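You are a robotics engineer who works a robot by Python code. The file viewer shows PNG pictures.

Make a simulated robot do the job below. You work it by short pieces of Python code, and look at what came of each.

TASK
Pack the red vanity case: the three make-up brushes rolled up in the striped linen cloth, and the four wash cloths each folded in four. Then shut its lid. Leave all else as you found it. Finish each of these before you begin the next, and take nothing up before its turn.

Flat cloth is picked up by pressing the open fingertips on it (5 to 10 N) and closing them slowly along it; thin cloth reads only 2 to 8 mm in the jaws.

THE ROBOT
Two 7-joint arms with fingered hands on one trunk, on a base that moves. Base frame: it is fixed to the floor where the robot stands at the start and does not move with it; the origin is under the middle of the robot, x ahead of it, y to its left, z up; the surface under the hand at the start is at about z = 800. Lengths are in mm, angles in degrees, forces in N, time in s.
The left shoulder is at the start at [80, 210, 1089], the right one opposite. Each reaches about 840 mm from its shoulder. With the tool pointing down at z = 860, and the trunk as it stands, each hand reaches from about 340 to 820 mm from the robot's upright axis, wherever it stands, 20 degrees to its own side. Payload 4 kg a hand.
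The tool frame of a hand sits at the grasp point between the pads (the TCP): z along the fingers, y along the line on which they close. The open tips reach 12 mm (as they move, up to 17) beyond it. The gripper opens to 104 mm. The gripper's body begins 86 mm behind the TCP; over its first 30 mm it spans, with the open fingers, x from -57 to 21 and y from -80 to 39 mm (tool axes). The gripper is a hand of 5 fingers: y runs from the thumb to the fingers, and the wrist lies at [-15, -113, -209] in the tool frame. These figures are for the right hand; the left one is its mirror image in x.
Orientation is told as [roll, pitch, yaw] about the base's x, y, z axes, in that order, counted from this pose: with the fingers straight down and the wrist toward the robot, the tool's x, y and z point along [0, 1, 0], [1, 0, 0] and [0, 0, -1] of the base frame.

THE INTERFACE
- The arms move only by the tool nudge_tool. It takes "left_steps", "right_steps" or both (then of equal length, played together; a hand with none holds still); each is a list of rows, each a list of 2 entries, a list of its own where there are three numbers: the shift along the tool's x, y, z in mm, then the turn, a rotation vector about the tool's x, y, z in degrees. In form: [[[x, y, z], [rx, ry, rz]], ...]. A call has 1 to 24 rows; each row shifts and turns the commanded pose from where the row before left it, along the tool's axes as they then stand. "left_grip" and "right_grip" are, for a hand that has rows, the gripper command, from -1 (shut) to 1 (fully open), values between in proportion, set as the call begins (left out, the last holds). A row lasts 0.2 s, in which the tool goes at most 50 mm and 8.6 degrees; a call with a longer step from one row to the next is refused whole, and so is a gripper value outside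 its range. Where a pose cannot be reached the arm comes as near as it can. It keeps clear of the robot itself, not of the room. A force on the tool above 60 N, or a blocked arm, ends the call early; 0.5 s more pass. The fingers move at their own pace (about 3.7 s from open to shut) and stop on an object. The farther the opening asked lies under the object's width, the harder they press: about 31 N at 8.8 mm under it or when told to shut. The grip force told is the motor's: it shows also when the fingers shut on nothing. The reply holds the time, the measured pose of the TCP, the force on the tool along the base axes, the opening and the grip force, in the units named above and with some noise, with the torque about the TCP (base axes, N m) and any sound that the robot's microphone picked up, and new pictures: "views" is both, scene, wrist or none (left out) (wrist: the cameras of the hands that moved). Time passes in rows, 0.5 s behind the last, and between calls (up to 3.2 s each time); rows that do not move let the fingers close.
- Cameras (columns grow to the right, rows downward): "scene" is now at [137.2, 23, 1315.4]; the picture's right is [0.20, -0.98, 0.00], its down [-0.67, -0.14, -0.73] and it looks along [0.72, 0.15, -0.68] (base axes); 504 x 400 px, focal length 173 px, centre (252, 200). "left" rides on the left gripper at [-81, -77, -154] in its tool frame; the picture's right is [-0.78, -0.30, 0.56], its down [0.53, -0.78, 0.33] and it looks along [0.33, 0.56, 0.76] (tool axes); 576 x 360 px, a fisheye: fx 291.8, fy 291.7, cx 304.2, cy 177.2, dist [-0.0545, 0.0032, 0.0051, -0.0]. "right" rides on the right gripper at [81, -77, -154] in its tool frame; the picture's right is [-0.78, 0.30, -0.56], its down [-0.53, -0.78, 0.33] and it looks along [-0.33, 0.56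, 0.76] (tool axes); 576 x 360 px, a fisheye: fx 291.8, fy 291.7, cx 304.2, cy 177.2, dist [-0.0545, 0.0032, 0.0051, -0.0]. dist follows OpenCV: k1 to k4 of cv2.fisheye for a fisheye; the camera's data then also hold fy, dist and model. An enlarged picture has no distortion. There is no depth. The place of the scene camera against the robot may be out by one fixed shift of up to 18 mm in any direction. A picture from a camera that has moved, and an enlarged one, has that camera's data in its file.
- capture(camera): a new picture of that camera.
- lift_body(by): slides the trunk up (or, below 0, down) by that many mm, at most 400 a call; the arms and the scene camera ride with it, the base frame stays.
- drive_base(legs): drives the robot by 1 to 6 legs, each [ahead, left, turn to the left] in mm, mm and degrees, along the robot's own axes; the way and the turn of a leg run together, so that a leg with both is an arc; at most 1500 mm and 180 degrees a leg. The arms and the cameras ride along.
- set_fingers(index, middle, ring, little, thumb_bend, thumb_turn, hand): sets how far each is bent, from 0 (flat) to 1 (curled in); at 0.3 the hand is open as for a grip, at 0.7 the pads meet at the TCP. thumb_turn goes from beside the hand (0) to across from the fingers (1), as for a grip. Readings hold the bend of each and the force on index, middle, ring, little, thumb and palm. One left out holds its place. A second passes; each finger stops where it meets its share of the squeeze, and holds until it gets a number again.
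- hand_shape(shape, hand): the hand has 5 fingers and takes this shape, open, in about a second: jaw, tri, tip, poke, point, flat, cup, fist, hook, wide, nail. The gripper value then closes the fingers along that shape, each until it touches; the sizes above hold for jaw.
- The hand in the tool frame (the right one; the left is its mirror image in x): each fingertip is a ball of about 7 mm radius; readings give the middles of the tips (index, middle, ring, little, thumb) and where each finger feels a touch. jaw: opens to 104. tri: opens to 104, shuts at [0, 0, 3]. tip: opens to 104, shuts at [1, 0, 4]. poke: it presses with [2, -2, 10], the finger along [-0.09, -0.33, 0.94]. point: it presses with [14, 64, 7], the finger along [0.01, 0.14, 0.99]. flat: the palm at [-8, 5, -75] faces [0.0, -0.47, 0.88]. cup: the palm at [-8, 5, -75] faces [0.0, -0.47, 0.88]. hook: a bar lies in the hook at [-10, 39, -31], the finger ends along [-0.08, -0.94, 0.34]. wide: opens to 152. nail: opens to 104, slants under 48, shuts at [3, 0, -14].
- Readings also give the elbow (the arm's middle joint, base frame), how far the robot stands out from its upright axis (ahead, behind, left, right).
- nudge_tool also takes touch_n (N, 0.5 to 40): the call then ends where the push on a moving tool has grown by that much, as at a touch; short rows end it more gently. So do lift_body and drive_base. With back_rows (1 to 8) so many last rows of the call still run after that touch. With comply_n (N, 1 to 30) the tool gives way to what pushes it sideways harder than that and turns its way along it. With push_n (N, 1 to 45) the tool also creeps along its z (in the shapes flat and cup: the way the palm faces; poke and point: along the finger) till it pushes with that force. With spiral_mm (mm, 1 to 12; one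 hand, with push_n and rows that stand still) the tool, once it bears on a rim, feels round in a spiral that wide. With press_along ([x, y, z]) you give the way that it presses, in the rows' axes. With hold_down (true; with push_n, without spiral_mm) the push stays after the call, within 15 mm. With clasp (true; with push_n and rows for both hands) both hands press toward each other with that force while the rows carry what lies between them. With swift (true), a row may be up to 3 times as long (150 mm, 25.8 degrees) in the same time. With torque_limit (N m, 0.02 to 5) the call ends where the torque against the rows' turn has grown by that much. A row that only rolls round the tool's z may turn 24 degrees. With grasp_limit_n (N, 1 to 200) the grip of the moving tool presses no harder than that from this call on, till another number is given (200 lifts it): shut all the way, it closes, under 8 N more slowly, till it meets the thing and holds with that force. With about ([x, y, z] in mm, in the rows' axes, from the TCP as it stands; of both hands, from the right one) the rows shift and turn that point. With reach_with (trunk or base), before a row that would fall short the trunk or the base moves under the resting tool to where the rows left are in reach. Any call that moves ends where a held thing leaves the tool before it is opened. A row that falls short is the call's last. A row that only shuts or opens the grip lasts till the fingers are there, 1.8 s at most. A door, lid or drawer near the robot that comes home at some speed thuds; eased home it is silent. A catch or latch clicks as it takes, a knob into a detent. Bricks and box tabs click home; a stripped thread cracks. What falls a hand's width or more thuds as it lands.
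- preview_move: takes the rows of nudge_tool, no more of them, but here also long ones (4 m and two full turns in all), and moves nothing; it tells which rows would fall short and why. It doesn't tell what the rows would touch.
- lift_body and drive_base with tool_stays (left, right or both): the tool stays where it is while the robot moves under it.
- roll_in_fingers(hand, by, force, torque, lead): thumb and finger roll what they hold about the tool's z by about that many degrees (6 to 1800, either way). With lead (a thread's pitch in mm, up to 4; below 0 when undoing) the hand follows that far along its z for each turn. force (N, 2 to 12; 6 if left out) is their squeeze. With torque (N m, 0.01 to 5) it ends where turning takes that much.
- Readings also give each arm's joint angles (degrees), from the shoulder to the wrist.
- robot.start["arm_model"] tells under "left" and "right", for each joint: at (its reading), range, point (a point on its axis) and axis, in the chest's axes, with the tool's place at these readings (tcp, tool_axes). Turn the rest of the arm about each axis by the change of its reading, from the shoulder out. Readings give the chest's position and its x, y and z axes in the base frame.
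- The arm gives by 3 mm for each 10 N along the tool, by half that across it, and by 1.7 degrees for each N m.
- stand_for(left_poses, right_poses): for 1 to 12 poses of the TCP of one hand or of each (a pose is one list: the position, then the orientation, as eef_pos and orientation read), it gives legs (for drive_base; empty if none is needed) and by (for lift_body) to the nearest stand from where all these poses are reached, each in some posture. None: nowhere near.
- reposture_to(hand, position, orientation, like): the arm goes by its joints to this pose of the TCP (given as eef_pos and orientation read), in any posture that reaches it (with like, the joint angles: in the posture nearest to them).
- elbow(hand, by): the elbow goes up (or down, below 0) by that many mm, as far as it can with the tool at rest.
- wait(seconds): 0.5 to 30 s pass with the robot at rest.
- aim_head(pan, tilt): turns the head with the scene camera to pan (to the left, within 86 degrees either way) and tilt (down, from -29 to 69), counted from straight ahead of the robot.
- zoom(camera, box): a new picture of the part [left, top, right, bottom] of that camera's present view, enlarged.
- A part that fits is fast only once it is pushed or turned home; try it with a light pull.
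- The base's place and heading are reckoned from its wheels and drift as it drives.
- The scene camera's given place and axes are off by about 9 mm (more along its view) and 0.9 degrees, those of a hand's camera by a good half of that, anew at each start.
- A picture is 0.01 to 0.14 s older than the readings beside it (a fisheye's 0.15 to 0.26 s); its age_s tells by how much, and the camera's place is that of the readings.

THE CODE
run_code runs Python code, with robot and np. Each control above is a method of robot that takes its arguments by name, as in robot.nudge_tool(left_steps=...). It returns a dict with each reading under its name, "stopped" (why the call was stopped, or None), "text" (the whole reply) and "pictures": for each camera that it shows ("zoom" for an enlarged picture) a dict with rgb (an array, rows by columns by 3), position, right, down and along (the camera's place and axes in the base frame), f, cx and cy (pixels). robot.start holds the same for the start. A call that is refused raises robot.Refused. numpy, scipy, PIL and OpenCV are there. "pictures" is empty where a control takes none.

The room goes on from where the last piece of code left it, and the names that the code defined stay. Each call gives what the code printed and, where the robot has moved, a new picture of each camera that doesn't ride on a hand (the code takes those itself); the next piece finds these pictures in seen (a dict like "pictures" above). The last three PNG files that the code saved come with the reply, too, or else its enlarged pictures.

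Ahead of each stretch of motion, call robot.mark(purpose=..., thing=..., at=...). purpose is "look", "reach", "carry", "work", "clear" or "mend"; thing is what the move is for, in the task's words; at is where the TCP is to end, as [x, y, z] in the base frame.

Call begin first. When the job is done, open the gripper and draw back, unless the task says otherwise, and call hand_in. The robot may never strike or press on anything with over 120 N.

Request:
begin()

```text
The code runs in /workdir/runs/start0.
time_s: 0.0
left_eef_pos: [532.5, 260.5, 980.4]
left_orientation: [0.0, -0.1, 0.0]
left_ft_force: [0.0, 0.0, 0.0]
left_torque: [0.0, 0.0, 0.0]
left_opening: 103.7
left_gripper_force: 0.0
left_shape: jaw
left_bend: [0.3, 0.3, 0.3, 0.3, 0.3, 0.97]
left_finger forces: [0.0, 0.1, 0.0, 0.0, 0.1, 0.1]
left_fingertips: [[-6.4, 58.2, 3.4], [10.9, 59.7, 3.7], [28.1, 59.2, -0.4], [42.6, 56.7, -18.8], [-0.1, -59.5, 1.9]]
left_joint angles: [50.5, 75.8, -53.2, 99.6, 55.9, -97.4, 31.3]
left_elbow: [251.0, 442.0, 1004.0]
right_eef_pos: [517.6, -111.4, 1020.4]
right_orientation: [0.0, 0.0, 0.0]
right_ft_force: [0.0, 0.0, 0.0]
right_torque: [0.0, 0.0, 0.0]
right_opening: 103.7
right_gripper_force: 0.1
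right_shape: jaw
right_bend: [0.3, 0.3, 0.3, 0.3, 0.3, 0.97]
right_finger forces: [0.0, 0.0, 0.0, 0.0, 0.0, 0.0]
right_fingertips: [[6.4, 57.4, 2.3], [-11.6, 60.3, 3.7], [-28.6, 59.6, 0.5], [-42.7, 57.0, -19.4], [-0.7, -60.0, 2.0]]
right_joint angles: [-55.6, 84.6, 53.0, 98.7, -66.2, -97.0, -31.9]
right_elbow: [235.0, 45.0, 1049.0]
trunk travel left (down, up): [-464.0, 376.0]
robot x, y, heading: [2.0, 2.6, -0.1]
stands out: [610.0, 270.0, 520.0, 300.0]
chest position: [2.9, 1.4, 1089.1]
chest axes: [[1.0, 0.0, -0.0027], [0.0, 1.0, -0.0013], [0.0027, 0.0013, 1.0]]
head pan, tilt: [11.6, 42.6]
at 0 s; pictures: scene
```

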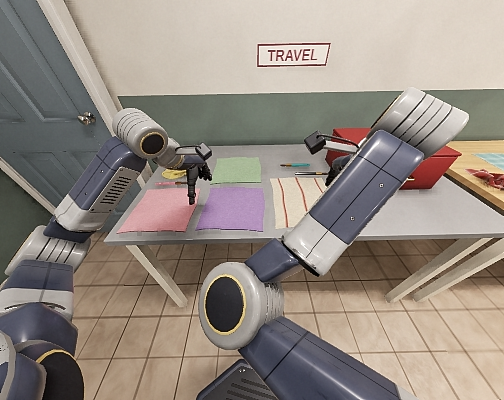

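```python
import numpy as np, cv2
from PIL import Image
print({k:v for k,v in robot.start.items() if k not in ('pictures','text')})
def save(p,name,s=1):
    im=Image.fromarray(p['rgb'])
    if s!=1: im=im.resize((int(im.width*s),int(im.height*s)),Image.LANCZOS)
    im.save(name)
r=robot.zoom(camera='scene',box=[100,130,300,260]); z=r['pictures']['zoom']; print(z['rgb'].shape,{k:v for k,v in z.items() if k!='rgb'}); save(z,'a.png')
r=robot.capture(camera='left'); save(r['pictures']['left'],'b.png',2)
r=robot.capture(camera='right'); save(r['pictures']['right'],'c.png',2)
print({k:v for k,v in r['pictures']['right'].items() if k!='rgb'})
```

```text
{'stopped': None, 'time_s': 0.0, 'left_eef_pos': [532.5, 260.5, 980.4], 'left_orientation': [0.0, -0.1, 0.0], 'left_ft_force': [0.0, 0.0, 0.0], 'left_torque': [0.0, 0.0, 0.0], 'left_opening': 103.7, 'left_gripper_force': 0.0, 'left_shape': 'jaw', 'left_bend': [0.3, 0.3, 0.3, 0.3, 0.3, 0.97], 'left_finger forces': [0.0, 0.1, 0.0, 0.0, 0.1, 0.1], 'left_fingertips': [[-6.4, 58.2, 3.4], [10.9, 59.7, 3.7], [28.1, 59.2, -0.4], [42.6, 56.7, -18.8], [-0.1, -59.5, 1.9]], 'left_joint angles': [50.5, 75.8, -53.2, 99.6, 55.9, -97.4, 31.3], 'left_elbow': [251.0, 442.0, 1004.0], 'right_eef_pos': [517.6, -111.4, 1020.4], 'right_orientation': [0.0, 0.0, 0.0], 'right_ft_force': [0.0, 0.0, 0.0], 'right_torque': [0.0, 0.0, 0.0], 'right_opening': 103.7, 'right_gripper_force': 0.1, 'right_shape': 'jaw', 'right_bend': [0.3, 0.3, 0.3, 0.3, 0.3, 0.97], 'right_finger forces': [0.0, 0.0, 0.0, 0.0, 0.0, 0.0], 'right_fingertips': [[6.4, 57.4, 2.3], [-11.6, 60.3, 3.7], [-28.6, 59.6, 0.5], [-42.7, 57.0, -19.4], [-0.7, -60.0, 2.0]], 'right_joint angles': [-55.6, 84.6, 53.0, 98.7, -66.2, -97.0, -31.9], 'right_elbow': [235.0, 45.0, 1049.0], 'trunk travel left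 (down, up)': [-464.0, 376.0], 'robot x, y, heading': [2.0, 2.6, -0.1], 'stands out': [610.0, 270.0, 520.0, 300.0], 'chest position': [2.9, 1.4, 1089.1], 'chest axes': [[1.0, 0.0, -0.0027], [0.0, 1.0, -0.0013], [0.0027, 0.0013, 1.0]], 'head pan, tilt': [11.6, 42.6], 'arm_model': {'left': {'at': [50.46, 75.81, -53.17, 99.65, 55.93, -97.37, 31.33], 'range': [[-107.0, 107.0], [-66.0, 124.0], [-147.0, 147.0], [2.0, 147.0], [-164.0, 164.0], [-115.0, 115.0], [-172.0, 172.0]], 'point': [[76.9, 208.5, 70.6], [77.1, 208.5, 0.6], [132.7, 275.9, -21.2], [248.3, 440.9, -83.8], [290.9, 377.8, -21.9], [412.4, 272.4, 103.5], [454.9, 272.6, 47.9]], 'axis': [[-0.0027, -0.0013, 1.0], [0.7712, -0.6366, 0.0012], [-0.6179, -0.748, 0.2424], [0.3394, -0.5319, -0.7758], [-0.5956, 0.5168, -0.6149], [-0.4129, -0.8536, -0.3175], [-0.6068, -0.0021, 0.7948]], 'slides': [False, False, False, False, False, False, False], 'tcp': [527.2, 257.9, -105.0], 'tool_axes': [[-0.0004, 1.0, 0.0023], [1.0, 0.0003, 0.0063], [0.0063, 0.0023, -1.0]]}, 'right': {'at': [-55.63, 84.6, 53.05, 98.74, -66.2, -97.03, -31.87], 'range': [[-107.0, 107.0], [-66.0, 124.0], [-147.0, 147.0], [2.0, 147.0], [-164.0, 164.0], [-115.0, 115.0], [-172.0, 172.0]], 'point': [[76.9, -211.5, 70.0], [77.1, -211.5, 0.0], [127.7, -137.5, -8.2], [232.0, 43.2, -39.4], [276.0, -22.2, 18.8], [397.7, -129.4, 142.6], [440.1, -129.3, 86.9]], 'axis': [[0.0027, 0.0013, -1.0], [0.8254, -0.5646, 0.0015], [0.5623, 0.8218, -0.0916], [0.4558, -0.4004, -0.7949], [0.5965, -0.5254, 0.6067], [-0.4205, -0.8485, -0.3213], [0.6055, 0.0013, -0.7959]], 'slides': [False, False, False, False, False, False, False], 'tcp': [512.1, -114.1, -66.1], 'tool_axes': [[0.0004, 1.0, 0.0019], [1.0, -0.0004, 0.0046], [0.0046, 0.0019, -1.0]]}}}
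(400, 504, 3) {'position': array([ 137.2,   23. , 1315.4]), 'right': array([ 2.004e-01, -9.797e-01,  8.000e-04]), 'down': array([-0.6653, -0.1367, -0.7339]), 'along': array([ 0.7191,  0.1466, -0.6792]), 'f': 436.0, 'cx': 383.0, 'cy': 212.6, 'age_s': 0.039}
{'position': array([ 440.7,  -29.6, 1173.3]), 'right': array([ 0.2965, -0.7756,  0.5573]), 'down': array([-0.7774, -0.535 , -0.3309]), 'along': array([ 0.5548, -0.3351, -0.7615]), 'f': 291.8, 'cx': 304.2, 'cy': 177.2, 'fy': 291.7, 'dist': array([-0.0545,  0.0032,  0.0051, -0.    ]), 'model': 'fisheye', 'age_s': 0.183}
at 0 s; pictures: a.png, b.png, c.png
```

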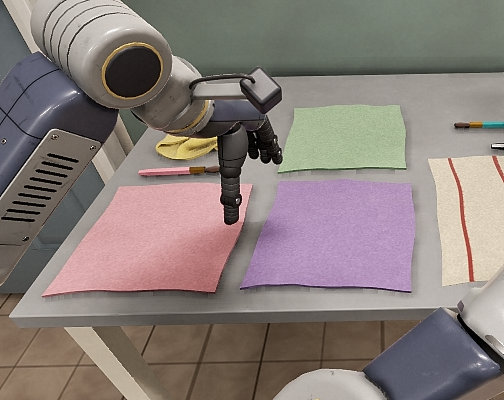

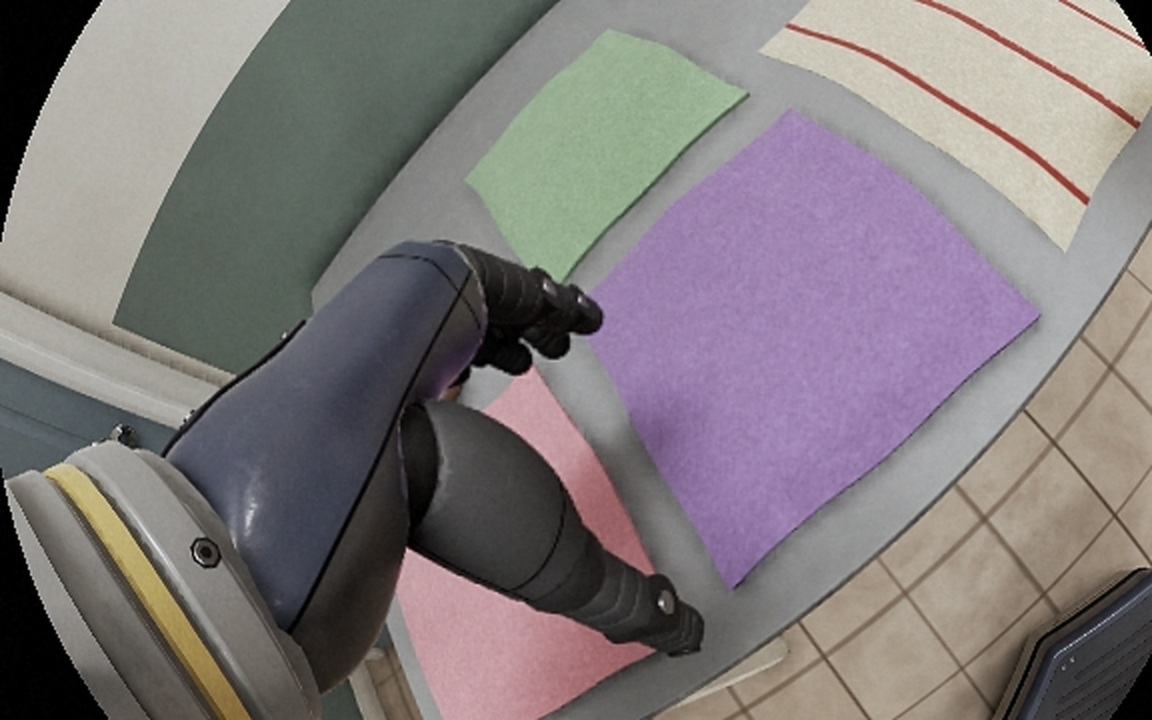

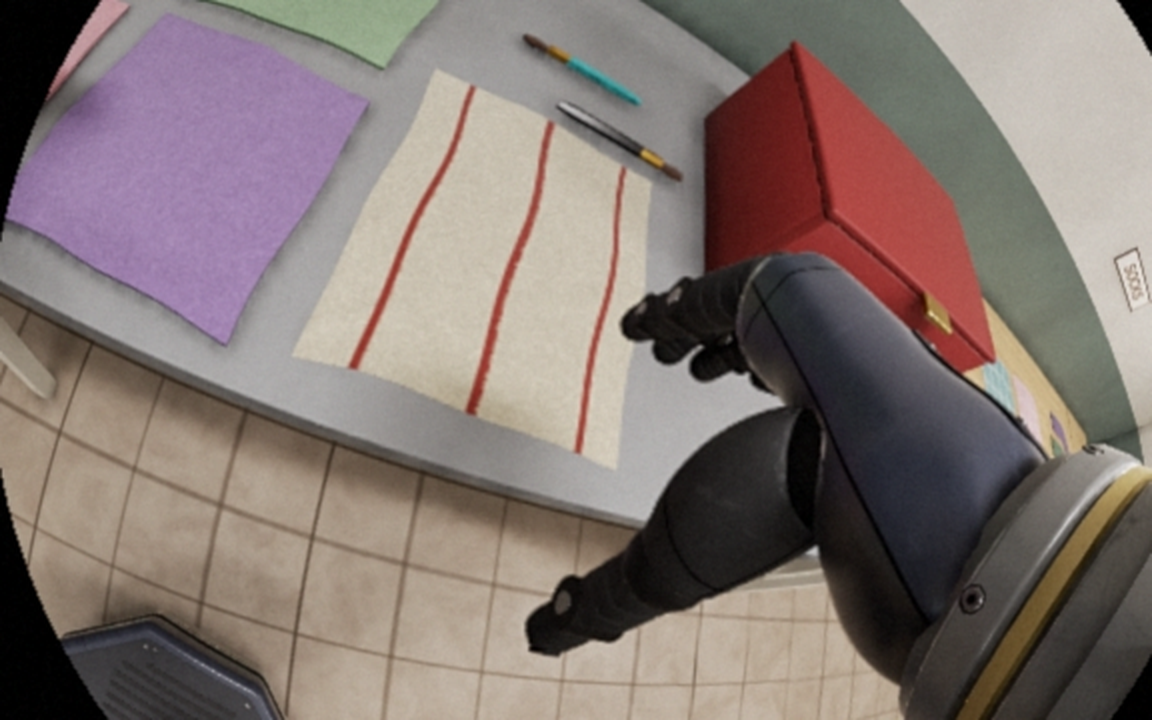

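```python
r=robot.zoom(camera='scene',box=[140,140,224,207]); save(r['pictures']['zoom'],'a.png',2)
r=robot.zoom(camera='scene',box=[260,120,380,215]); save(r['pictures']['zoom'],'b.png',2)
r=robot.zoom(camera='scene',box=[354,100,504,220]); save(r['pictures']['zoom'],'c.png',2)
```

```text
at 0 s; pictures: a.png, b.png, c.png
```

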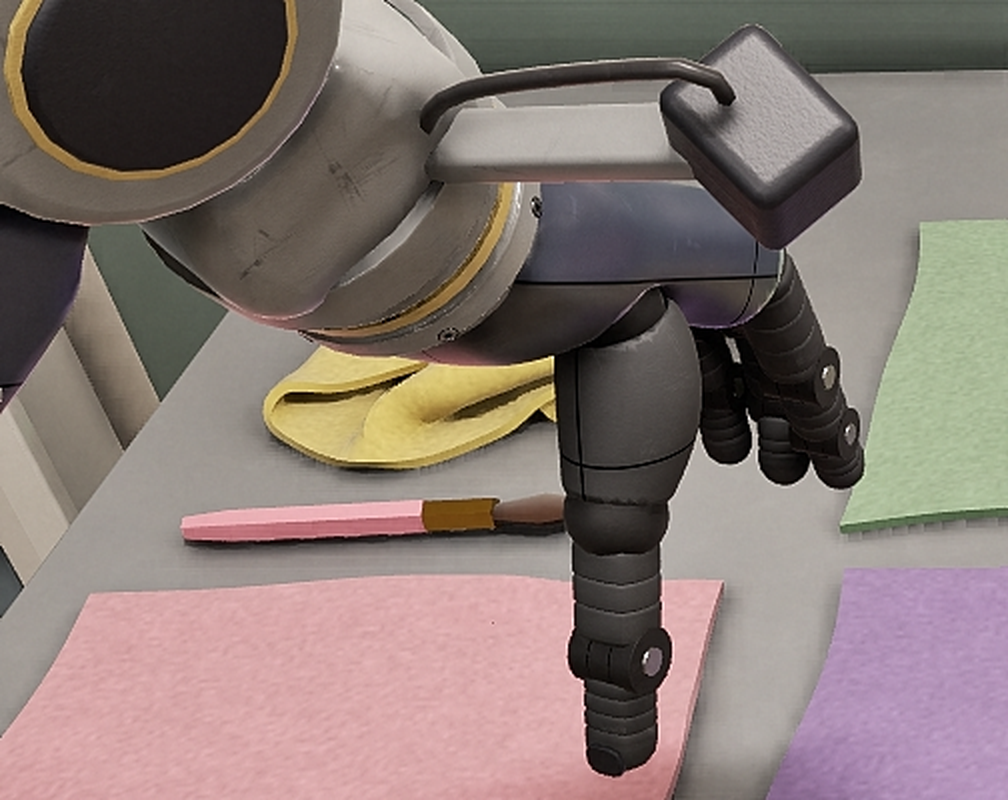

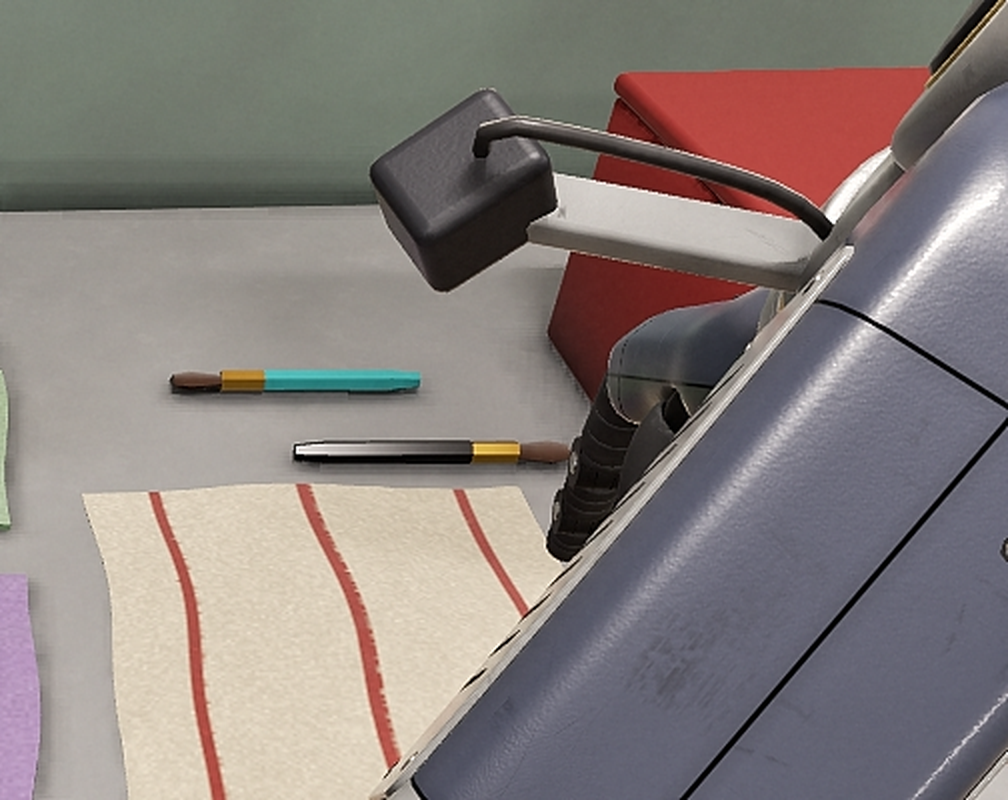

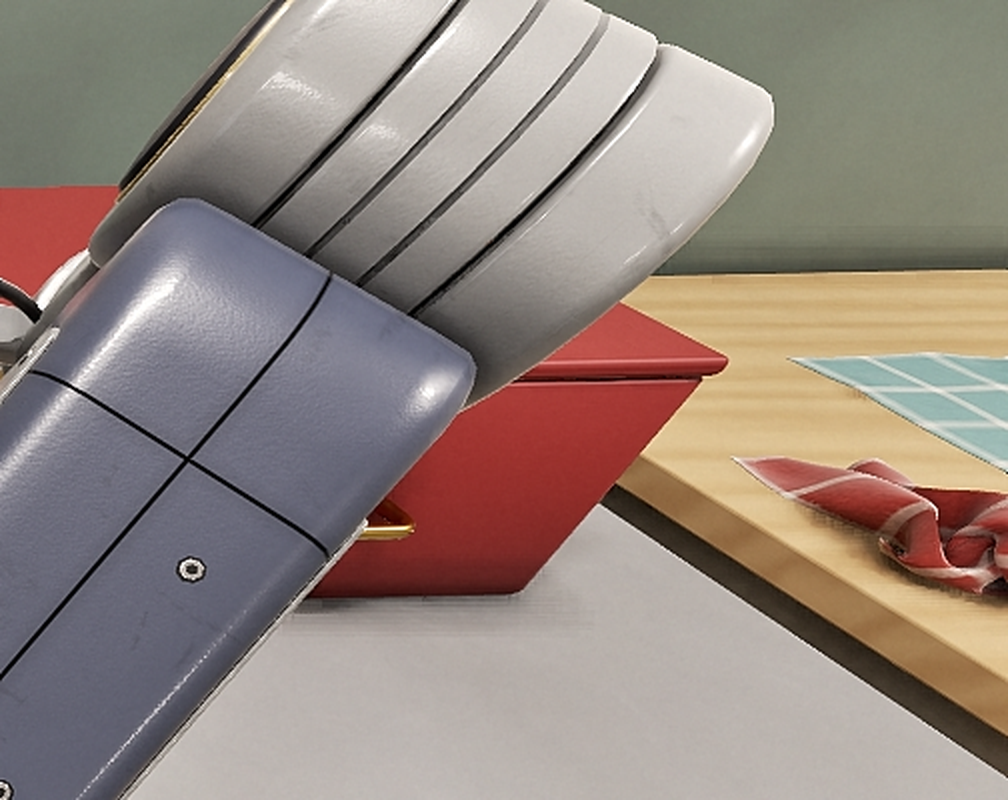

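```python
r=robot.zoom(camera='right',box=[340,10,520,200]); save(r['pictures']['zoom'],'a.png',2); print({k:v for k,v in r['pictures']['zoom'].items() if k!='rgb'})
r=robot.zoom(camera='right',box=[435,130,505,190]); save(r['pictures']['zoom'],'b.png',2)
r=robot.zoom(camera='right',box=[240,5,360,100]); save(r['pictures']['zoom'],'c.png',2)
```

```text
{'position': array([ 440.7,  -29.6, 1173.3]), 'right': array([ 0.2965, -0.7756,  0.5573]), 'down': array([-0.7774, -0.535 , -0.3309]), 'along': array([ 0.5548, -0.3351, -0.7615]), 'f': 546.4, 'cx': -67.7, 'cy': 509.4, 'age_s': 0.183}
at 0 s; pictures: a.png, b.png, c.png
```

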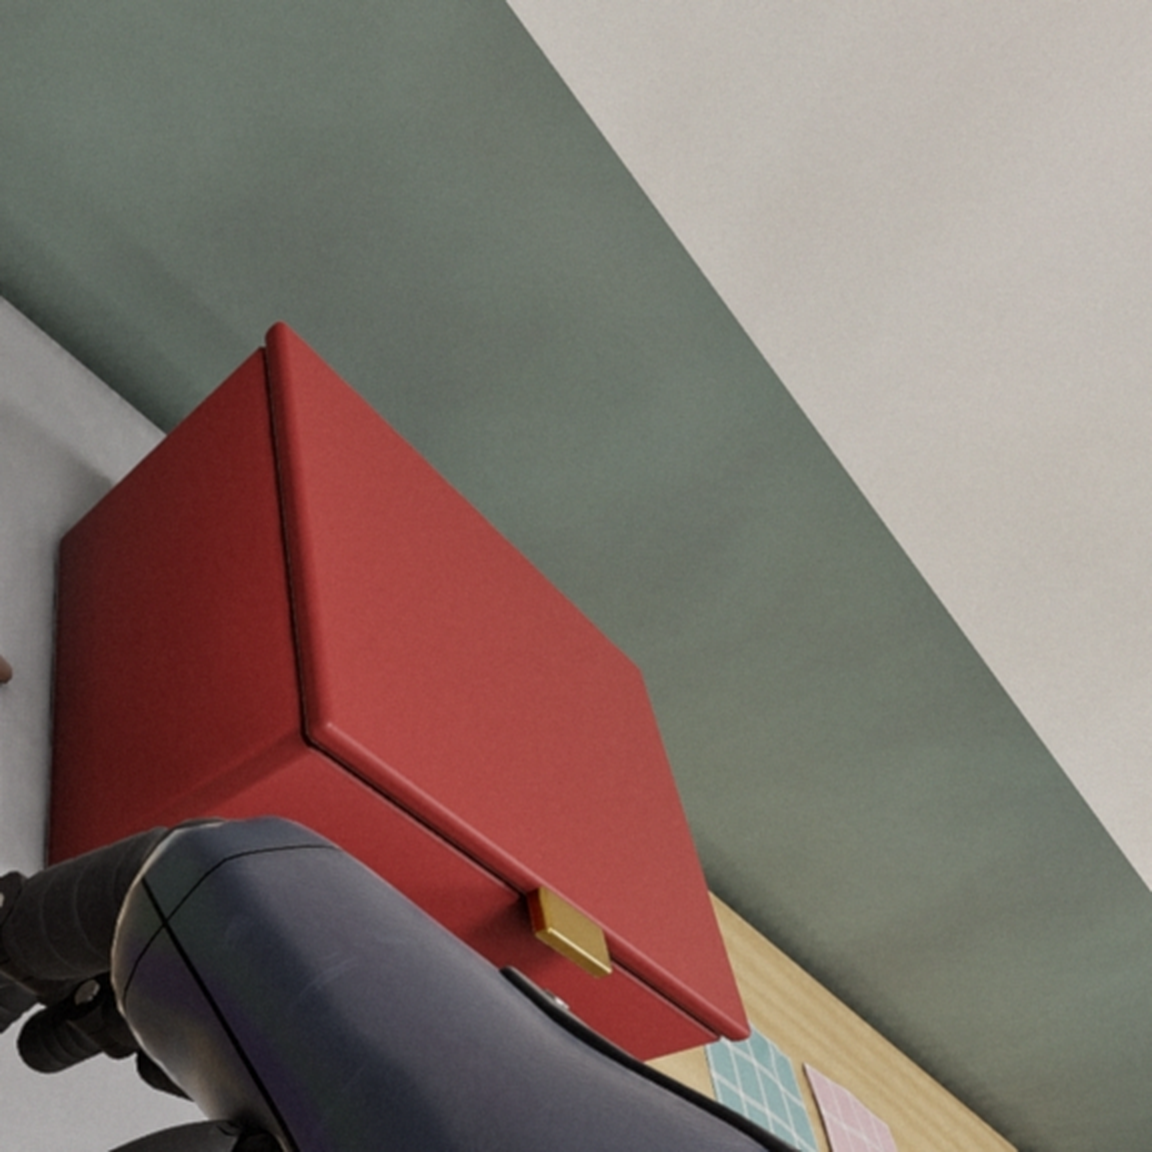

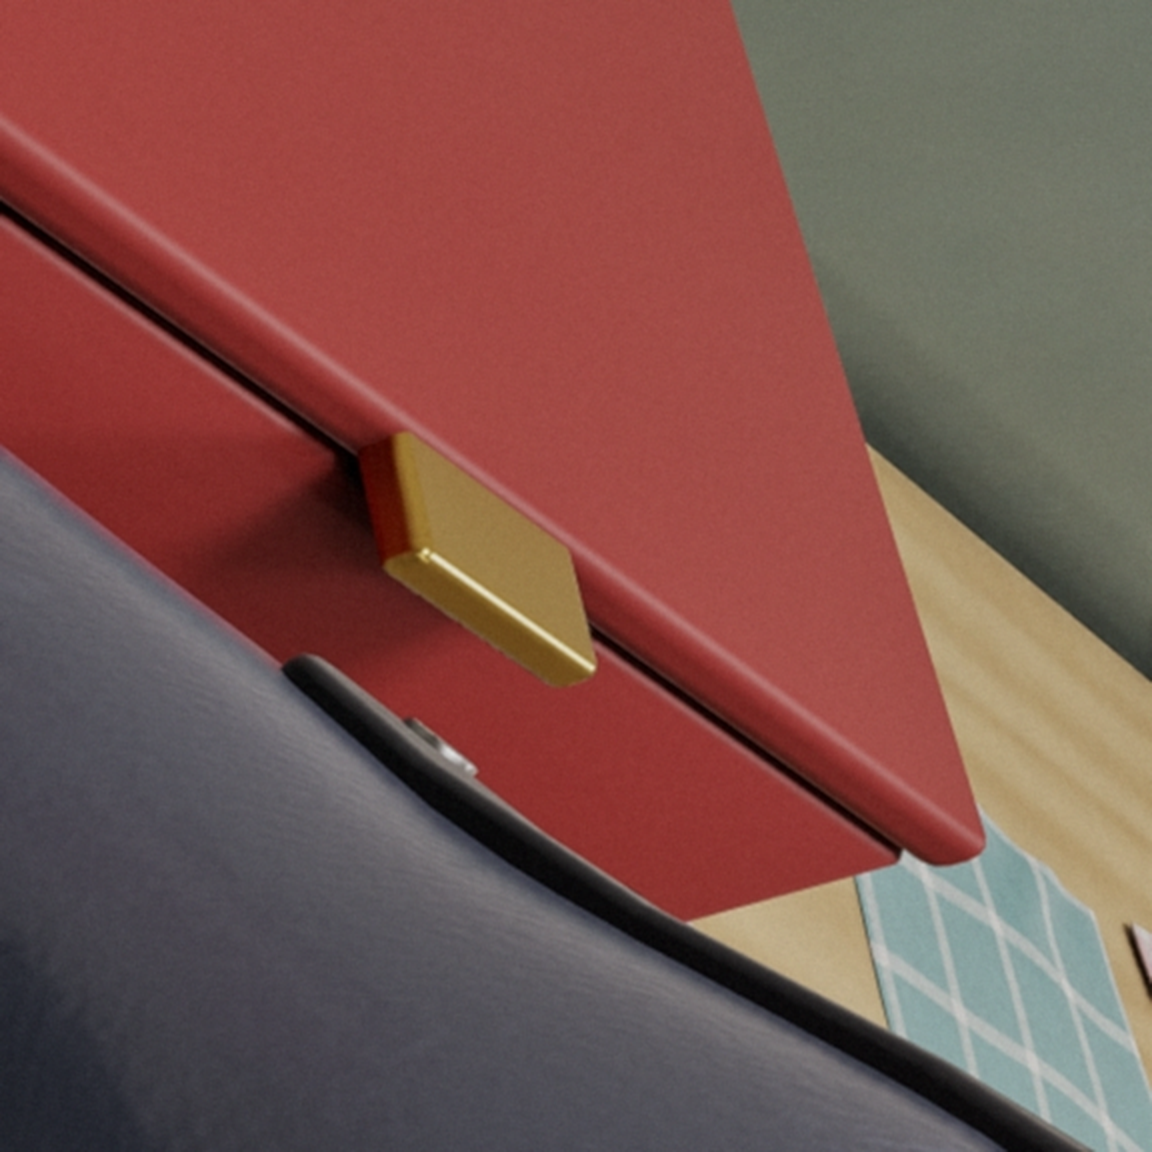

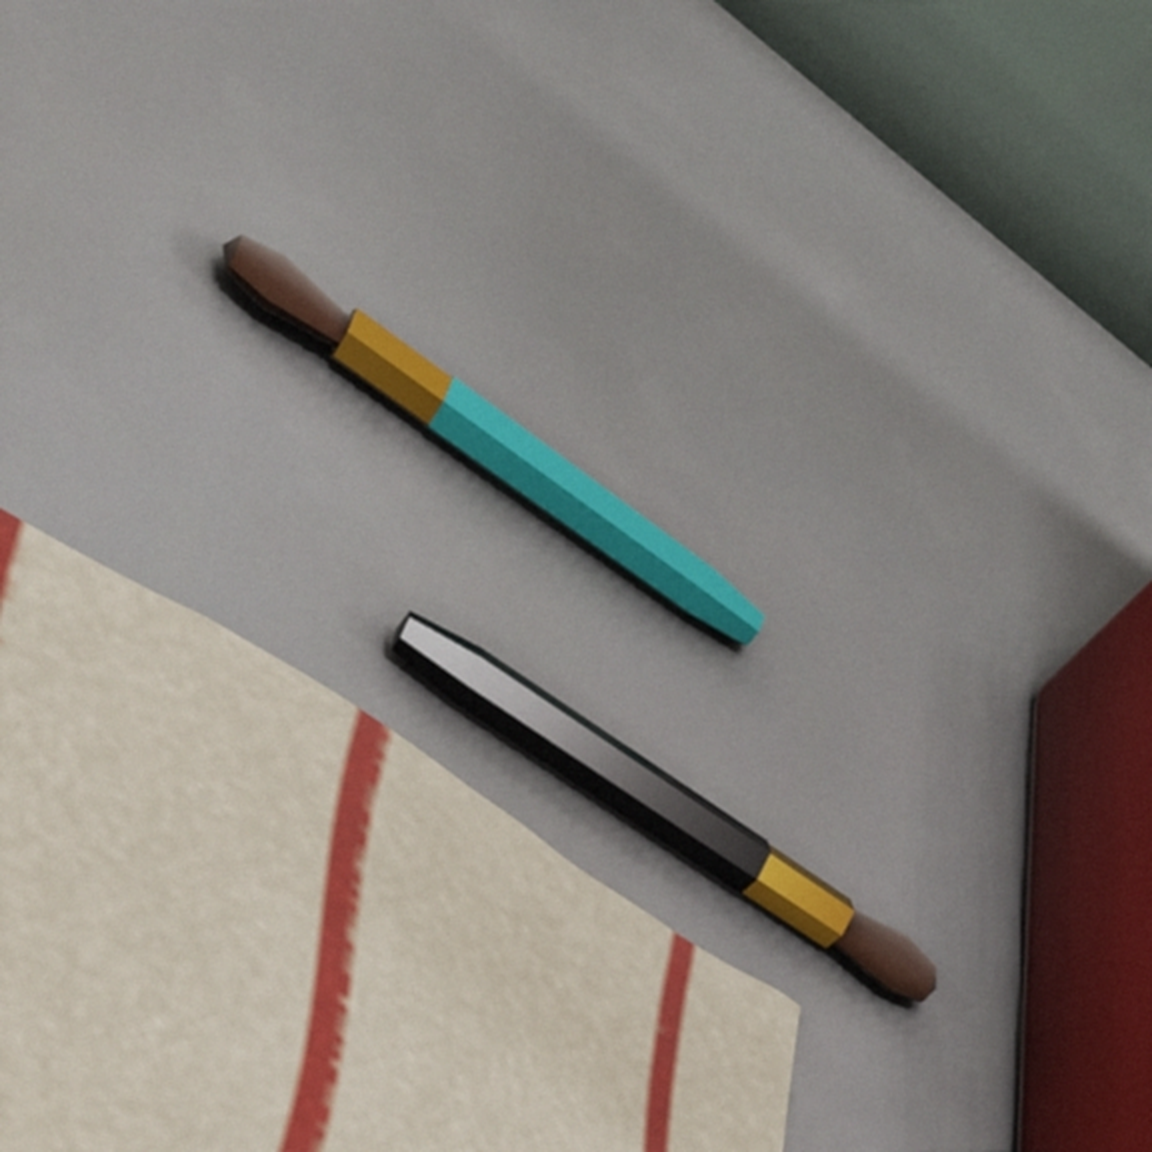

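```python
from scipy.spatial.transform import Rotation as Rot
from PIL import ImageDraw
def ray(p,u,v):
    if p.get('model')=='fisheye':
        K=np.array([[p['f'],0,p['cx']],[0,p['fy'],p['cy']],[0,0,1.]])
        x=cv2.fisheye.undistortPoints(np.array([[[u,v]]],float),K,np.array(p['dist'],float))[0,0]
    else:
        x=[(u-p['cx'])/p['f'],(v-p['cy'])/p['f']]
    d=p['right']*x[0]+p['down']*x[1]+p['along']
    return np.array(p['position'],float),d/np.linalg.norm(d)
def hit(p,u,v,z):
    o,d=ray(p,u,v); return o+d*(z-o[2])/d[2]
def tri(*obs):
    A=np.zeros((3,3));b=np.zeros(3);rs=[ray(*o) for o in obs]
    for o,d in rs:
        M=np.eye(3)-np.outer(d,d);A+=M;b+=M@o
    X=np.linalg.solve(A,b)
    return X.round(1),[round(float(np.linalg.norm(np.cross(X-o,d))),1) for o,d in rs]
def proj(p,X):
    X=np.asarray(X,float)-p['position']
    x=X@p['right'];y=X@p['down'];z=X@p['along']
    if p.get('model')=='fisheye':
        rr=np.hypot(x,y)+1e-9; th=np.arctan2(rr,z); k=p['dist']
        td=th*(1+k[0]*th**2+k[1]*th**4+k[2]*th**6+k[3]*th**8)
        return np.stack([p['cx']+p['f']*td*x/rr,p['cy']+p['fy']*td*y/rr],-1)
    z=np.where(z>1,z,1e-3)
    return np.stack([p['cx']+p['f']*x/z,p['cy']+p['f']*y/z],-1)
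def ortho(p,z,xr,yr,s=1.0,grid=50,name=None):
    xs=xr[1]-np.arange(int((xr[1]-xr[0])*s))/s; ys=yr[1]-np.arange(int((yr[1]-yr[0])*s))/s
    Y,X=np.meshgrid(ys,xs); P=np.stack([X,Y,np.full_like(X,z)],-1)
    uv=proj(p,P).astype(np.float32)
    im=cv2.remap(p['rgb'],uv[...,0],uv[...,1],cv2.INTER_CUBIC)
    im=Image.fromarray(im); 
    if grid:
        d=ImageDraw.Draw(im,'RGBA')
        for x in range(int(np.ceil(xr[0]/grid)*grid),int(xr[1])+1,grid):
            v=(xr[1]-x)*s; d.line([(0,v),(im.width,v)],fill=(0,0,255,60)); d.text((2,v+1),str(x),fill=(255,255,0,255))
        for y in range(int(np.ceil(yr[0]/grid)*grid),int(yr[1])+1,grid):
            u=(yr[1]-y)*s; d.line([(u,0),(u,im.height)],fill=(0,0,255,60)); d.text((u+2,2),str(y),fill=(255,255,0,255))
    if name: im.save(name)
    return im
S0=robot.capture(camera='scene')['pictures']['scene']
L0=robot.capture(camera='left')['pictures']['left']
R0=robot.capture(camera='right')['pictures']['right']
Z0=robot.zoom(camera='scene',box=[100,130,300,260])['pictures']['zoom']
# purple corners
print(tri((L0,1040/2,316/2),(R0,227/2,343/2),(Z0,411,291)))
print(tri((L0,793/2,110/2),(R0,368/2,101/2),(Z0,412,183)))
print(tri((L0,749/2,94/2),(R0,384/2,68/2),(Z0,405,168)))
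print(tri((L0,758/2,51/2),(R0,436/2,69/2),(Z0,428,159)))
print(tri((L0,1067/2,251/2),(R0,292/2,355/2),(Z0,442,286)))
print(tri((L0,1040/2,316/2),(R0,227/2,343/2)))
print(tri((L0,793/2,110/2),(R0,368/2,101/2)))
print(tri((L0,749/2,94/2),(R0,384/2,68/2)))
print(tri((L0,758/2,51/2),(R0,436/2,69/2)))
print(tri((L0,1067/2,251/2),(R0,292/2,355/2)))
ortho(S0,800,(250,1100),(-650,750),0.9,name='a.png')
ortho(L0,800,(250,1100),(-650,750),0.9,name='b.png')
ortho(R0,800,(250,1100),(-650,750),0.9,name='c.png')
```

```text
(array([545.9,  60.2, 787.1]), [6.6, 5.7, 8.0])
(array([786.7, 100.3, 800.7]), [6.5, 4.1, 8.8])
(array([833.6, 118.5, 799.3]), [7.2, 2.7, 9.3])
(array([875.6,  80.3, 798.4]), [8.3, 2.9, 10.1])
(array([566.3,  15.3, 787.7]), [8.2, 5.7, 9.7])
(array([544.8,  60.1, 804.9]), [0.4, 0.4])
(array([781.2, 100.9, 812.3]), [1.9, 1.9])
(array([829.4, 117.4, 809.4]), [2.0, 2.0])
(array([870.8,  81.2, 808.6]), [3.2, 3.2])
(array([564.5,  17.1, 807.2]), [0.5, 0.5])
at 0 s; pictures: a.png, b.png, c.png
```

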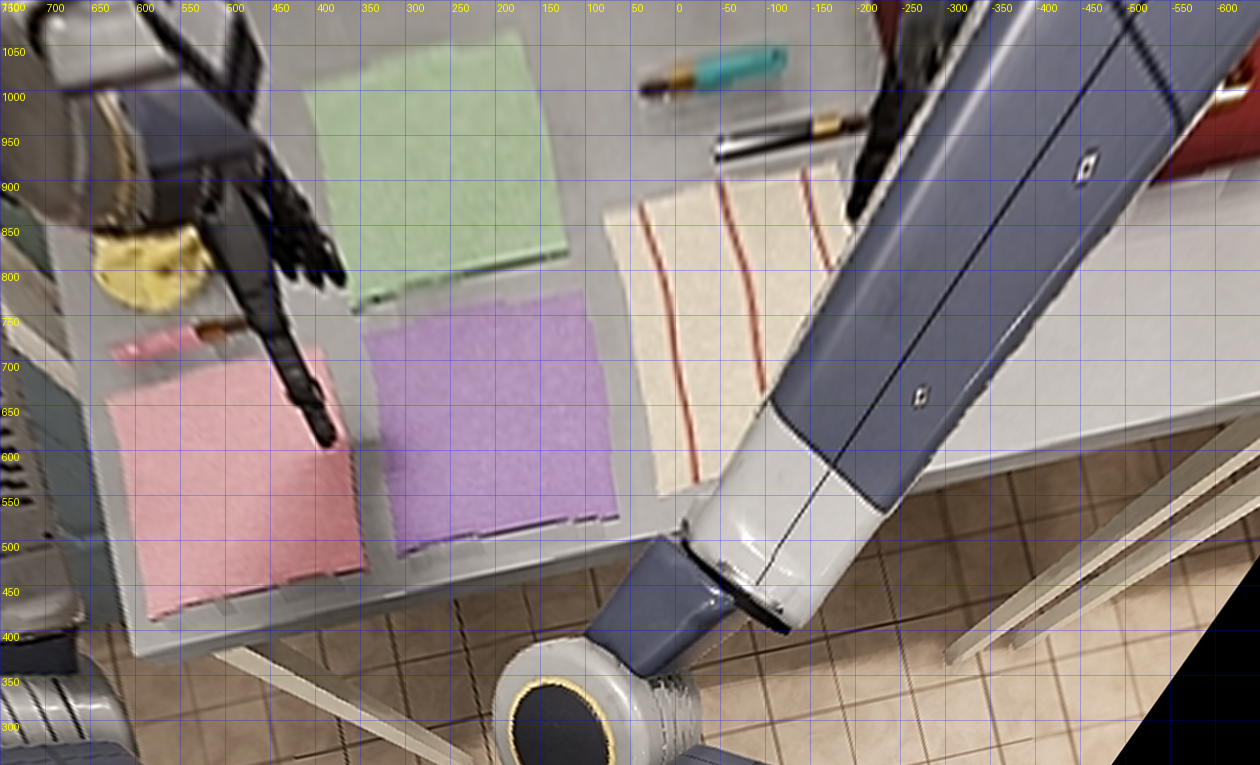

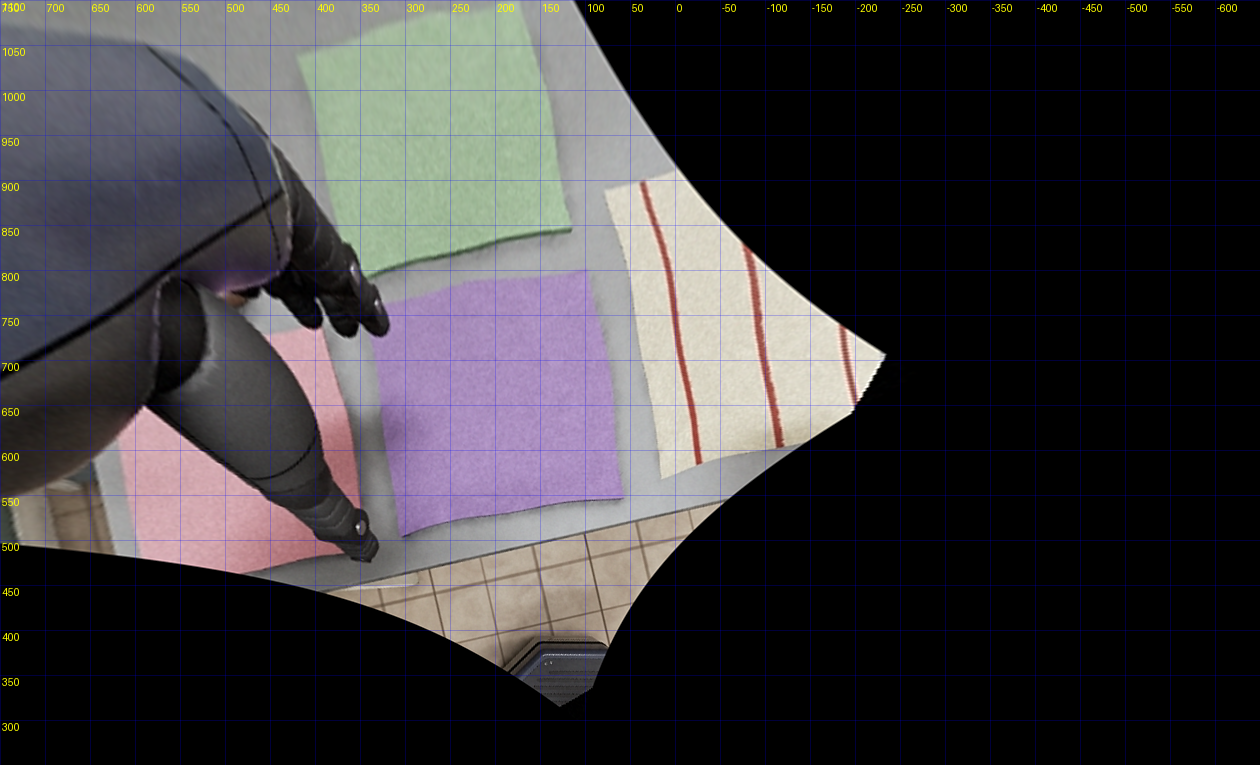

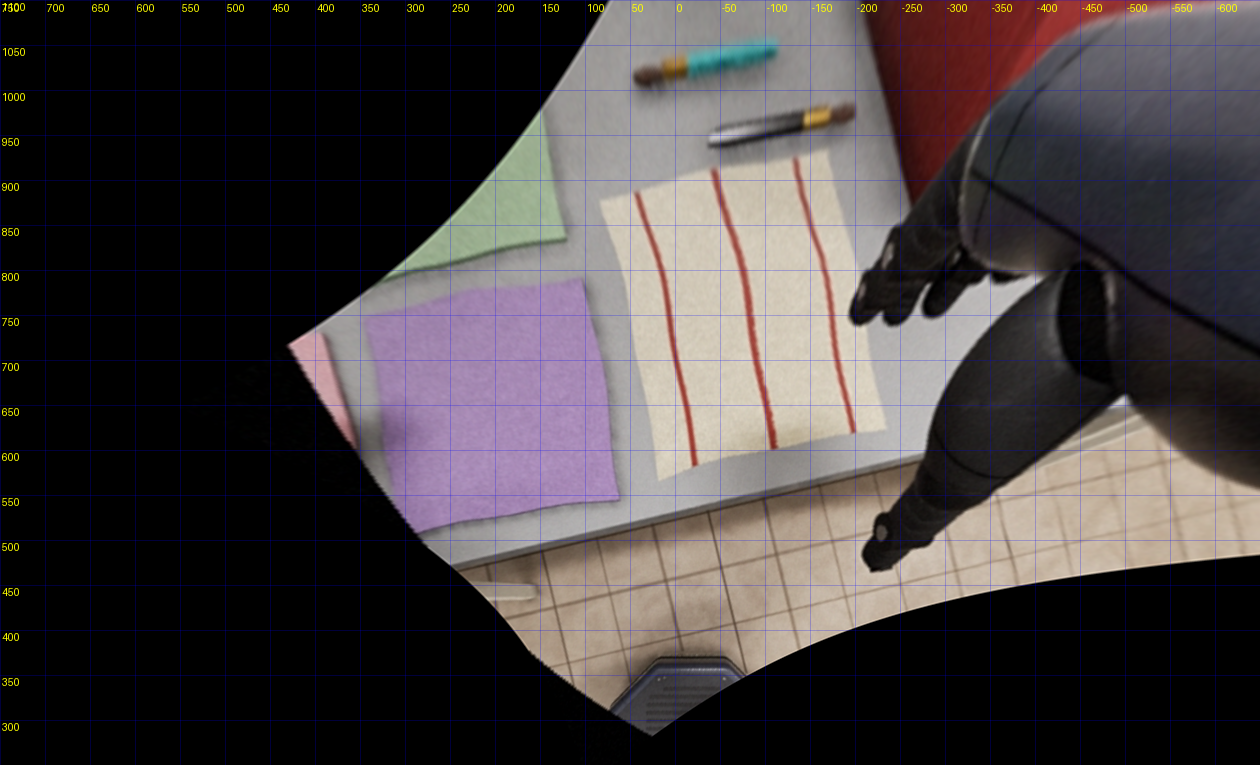

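```python
R_ref=np.array([[0,1,0],[1,0,0],[0,0,-1.]]).T
def Rm(o): return Rot.from_euler('xyz',o,degrees=True).as_matrix()@R_ref
def Ro(R): return Rot.from_matrix(R@R_ref.T).as_euler('xyz',degrees=True)
st=robot.start
def tips(r,h):
    return np.array(r[h+'_eef_pos'])+np.array(r[h+'_fingertips'])@Rm(r[h+'_orientation']).T
def zoom(cam,box): return robot.zoom(camera=cam,box=[int(b) for b in box])['pictures']['zoom']
def overlay(p,pts,name=None,s=2,rad=7):
    im=Image.fromarray(p['rgb']).resize((int(p['rgb'].shape[1]*s),int(p['rgb'].shape[0]*s)),Image.LANCZOS); d=ImageDraw.Draw(im)
    for X in pts:
        uv=(proj(p,X)+0.5)*s; rr=rad*p['f']/((X-p['position'])@p['along'])*s
        d.ellipse([uv[0]-rr,uv[1]-rr,uv[0]+rr,uv[1]+rr],outline=(0,255,0)); d.ellipse([uv[0]-1,uv[1]-1,uv[0]+1,uv[1]+1],fill=(255,0,0))
    if name: im.save(name)
    return im
ZA=zoom('scene',[160,150,244,217]); overlay(ZA,tips(st,'left'),'a.png')
ZL=zoom('left',[220,130,400,345]); overlay(ZL,tips(st,'left'),'b.png')
ZR=zoom('right',[220,130,400,345]); overlay(ZR,tips(st,'right'),'c.png')
```

```text
at 0 s; pictures: a.png, b.png, c.png
```

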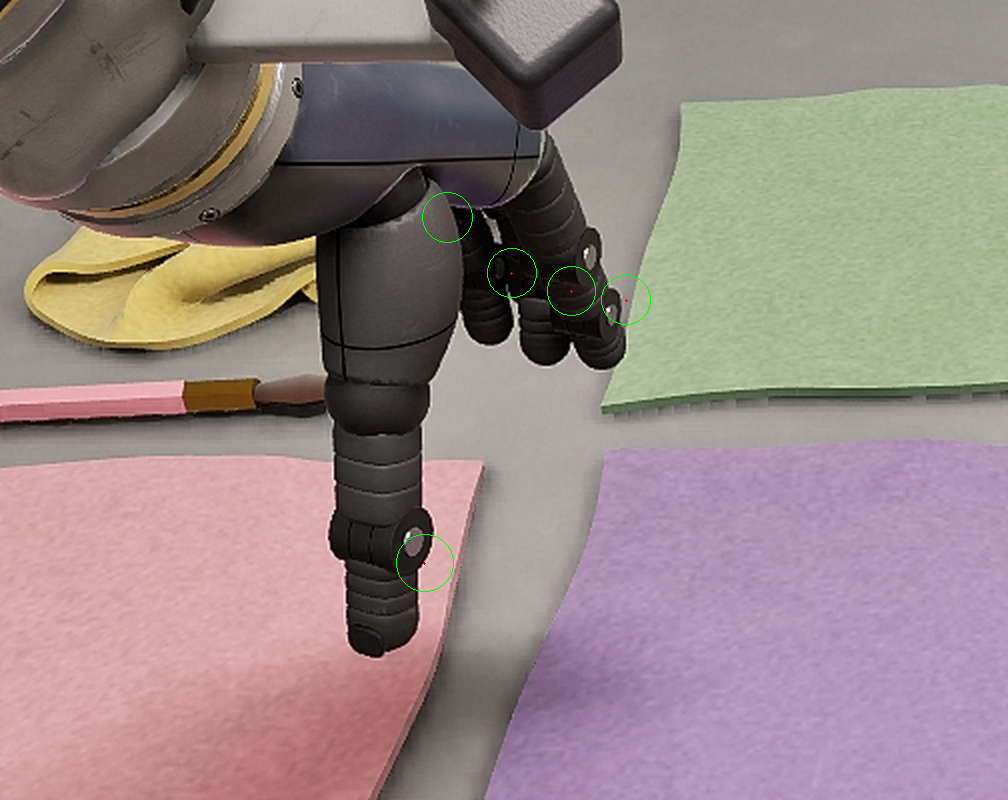

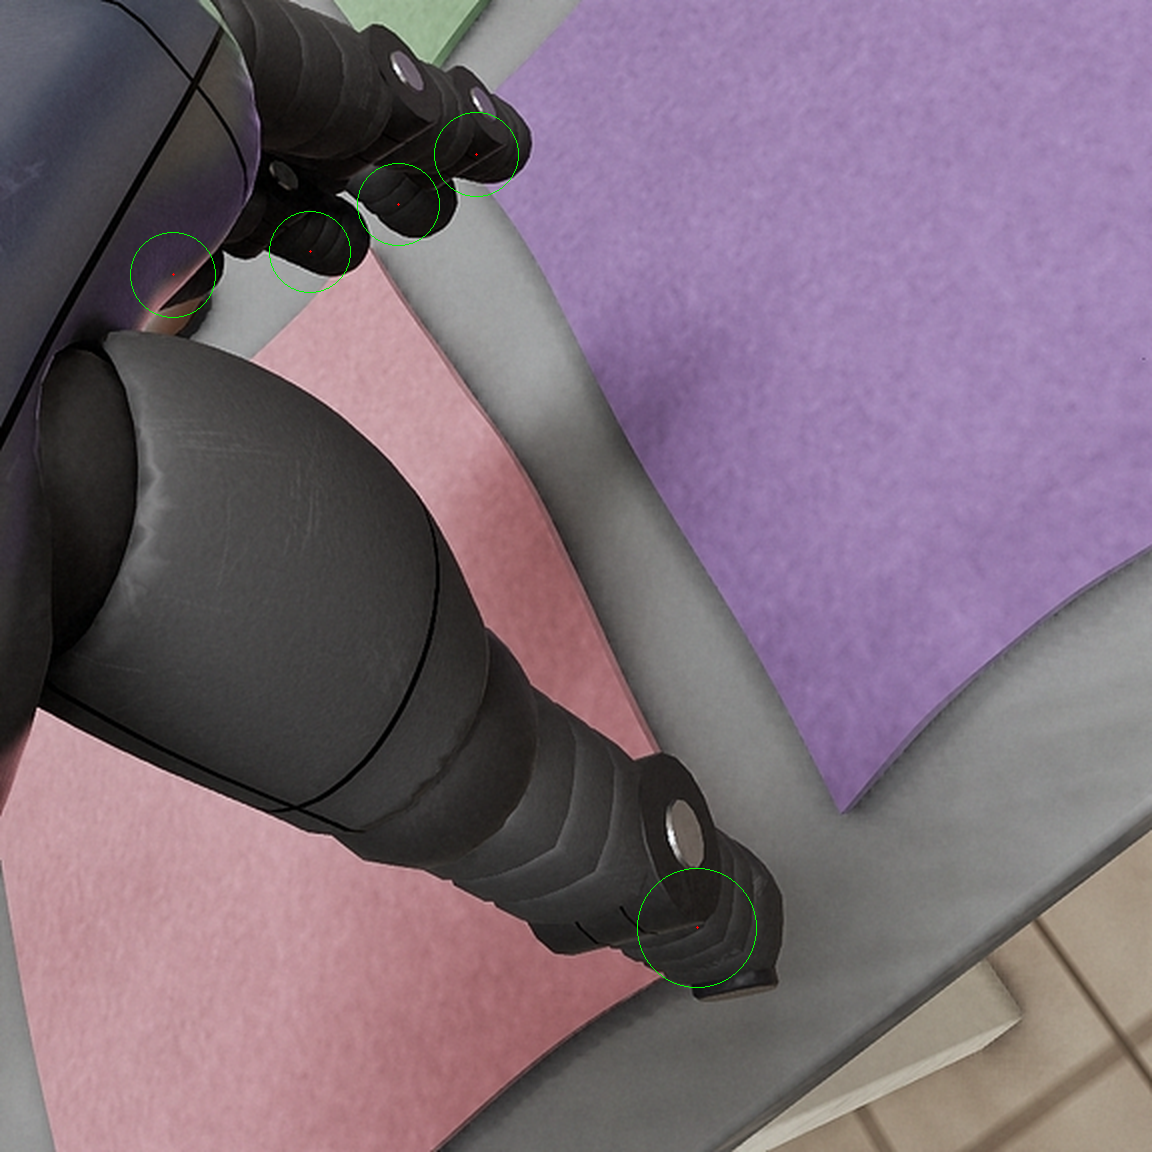

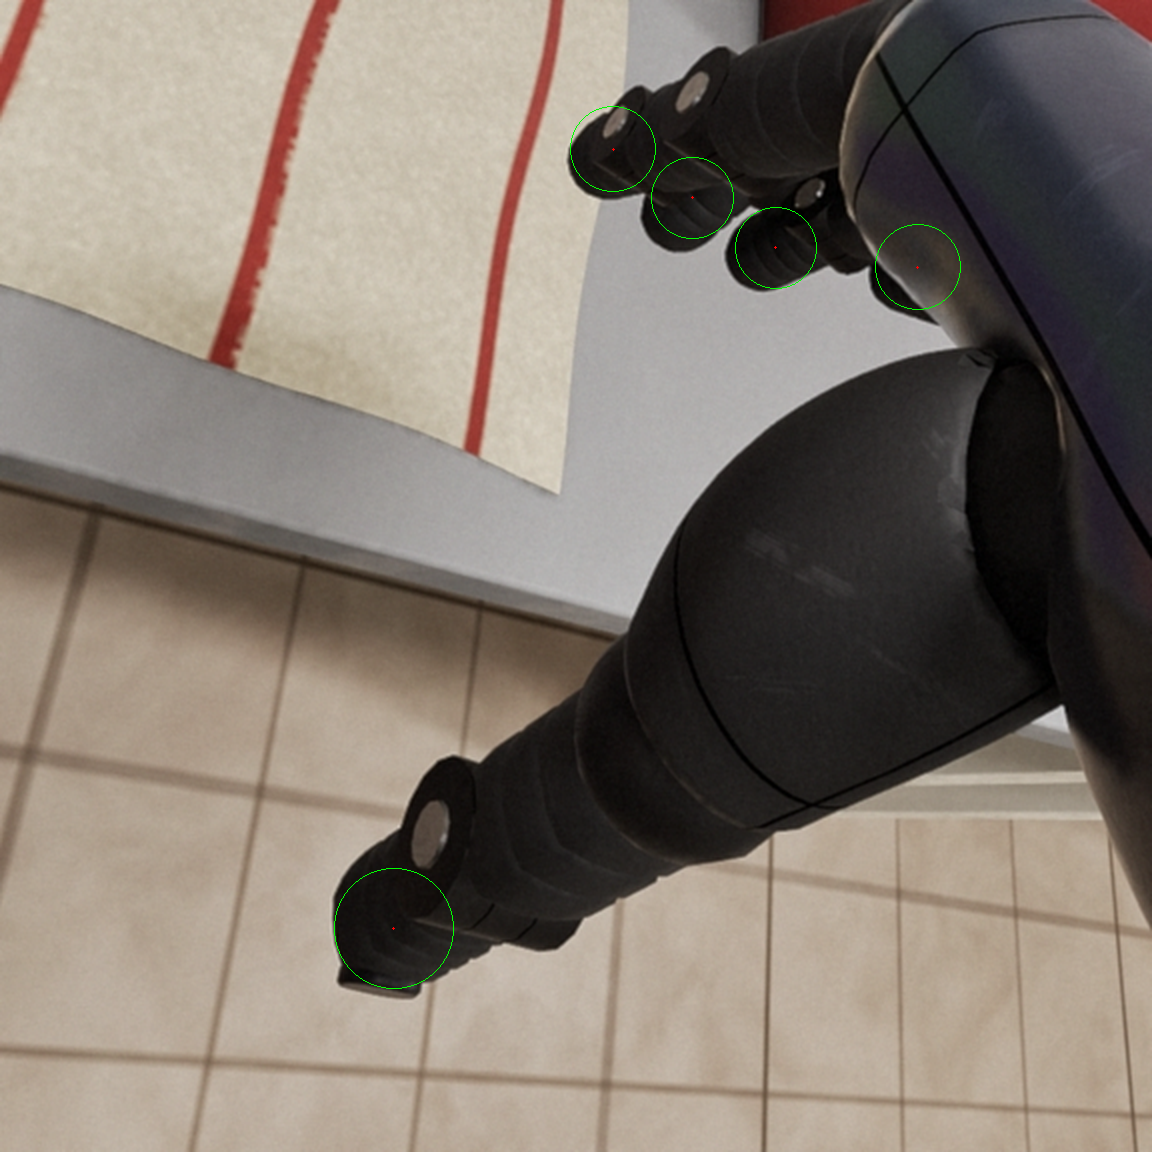

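```python
feat={'pu_nr':(545,60,805),'pu_fr':(785,101,805),'pu_nl':(503,303,805),'pu_fl':(752,342,805),'gr_nr':(835,119,805),'gr_nl':(780,355,805),'gr_fl':(1025,415,805),'gr_fr':(1085,175,805),
'li_fl':(878,81,803),'li_nl':(565,17,803),'li_fr':(930,-168,803),'li_nr':(620,-232,803),'pk_fr':(730,395,805),'case_bl':(1120,-195,802)}
base={'scene':S0,'left':L0,'right':R0}
FZ={}
def around(cam,p,X,half):
    u,v=proj(p,np.array(X,float)); H,W=p['rgb'].shape[:2]
    if not(0<u<W and 0<v<H): return None
    hw=half*W/max(W,H) if cam=='scene' else half; hh=half*H/W if cam=='scene' else half
    u=np.clip(u,hw,W-hw); v=np.clip(v,hh,H-hh)
    return zoom(cam,[u-hw,v-hh,u+hw,v+hh])
for cam in base:
    tiles=[]
    for k,X in feat.items():
        X=np.array(X,float)+(np.array([-16,4,0]) if cam=='scene' else 0)
        z=around(cam,base[cam],X,42 if cam=='scene' else 48)
        if z is None: continue
        u,v=proj(z,X); u=int(u);v=int(v)
        im=Image.fromarray(z['rgb']).crop((u-50,v-50,u+50,v+50)).resize((300,300),Image.BICUBIC)
        d=ImageDraw.Draw(im); d.text((3,3),k,fill=(0,0,255))
        FZ[cam,k]=(z,u-50,v-50,len(tiles)); tiles.append(im)
    M=Image.new('RGB',(1200,300*((len(tiles)+3)//4)))
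    for i,t in enumerate(tiles): M.paste(t,(300*(i%4),300*(i//4)))
    M.save(cam+'.png')
```

```text
at 0 s; pictures: scene.png, left.png, right.png
```

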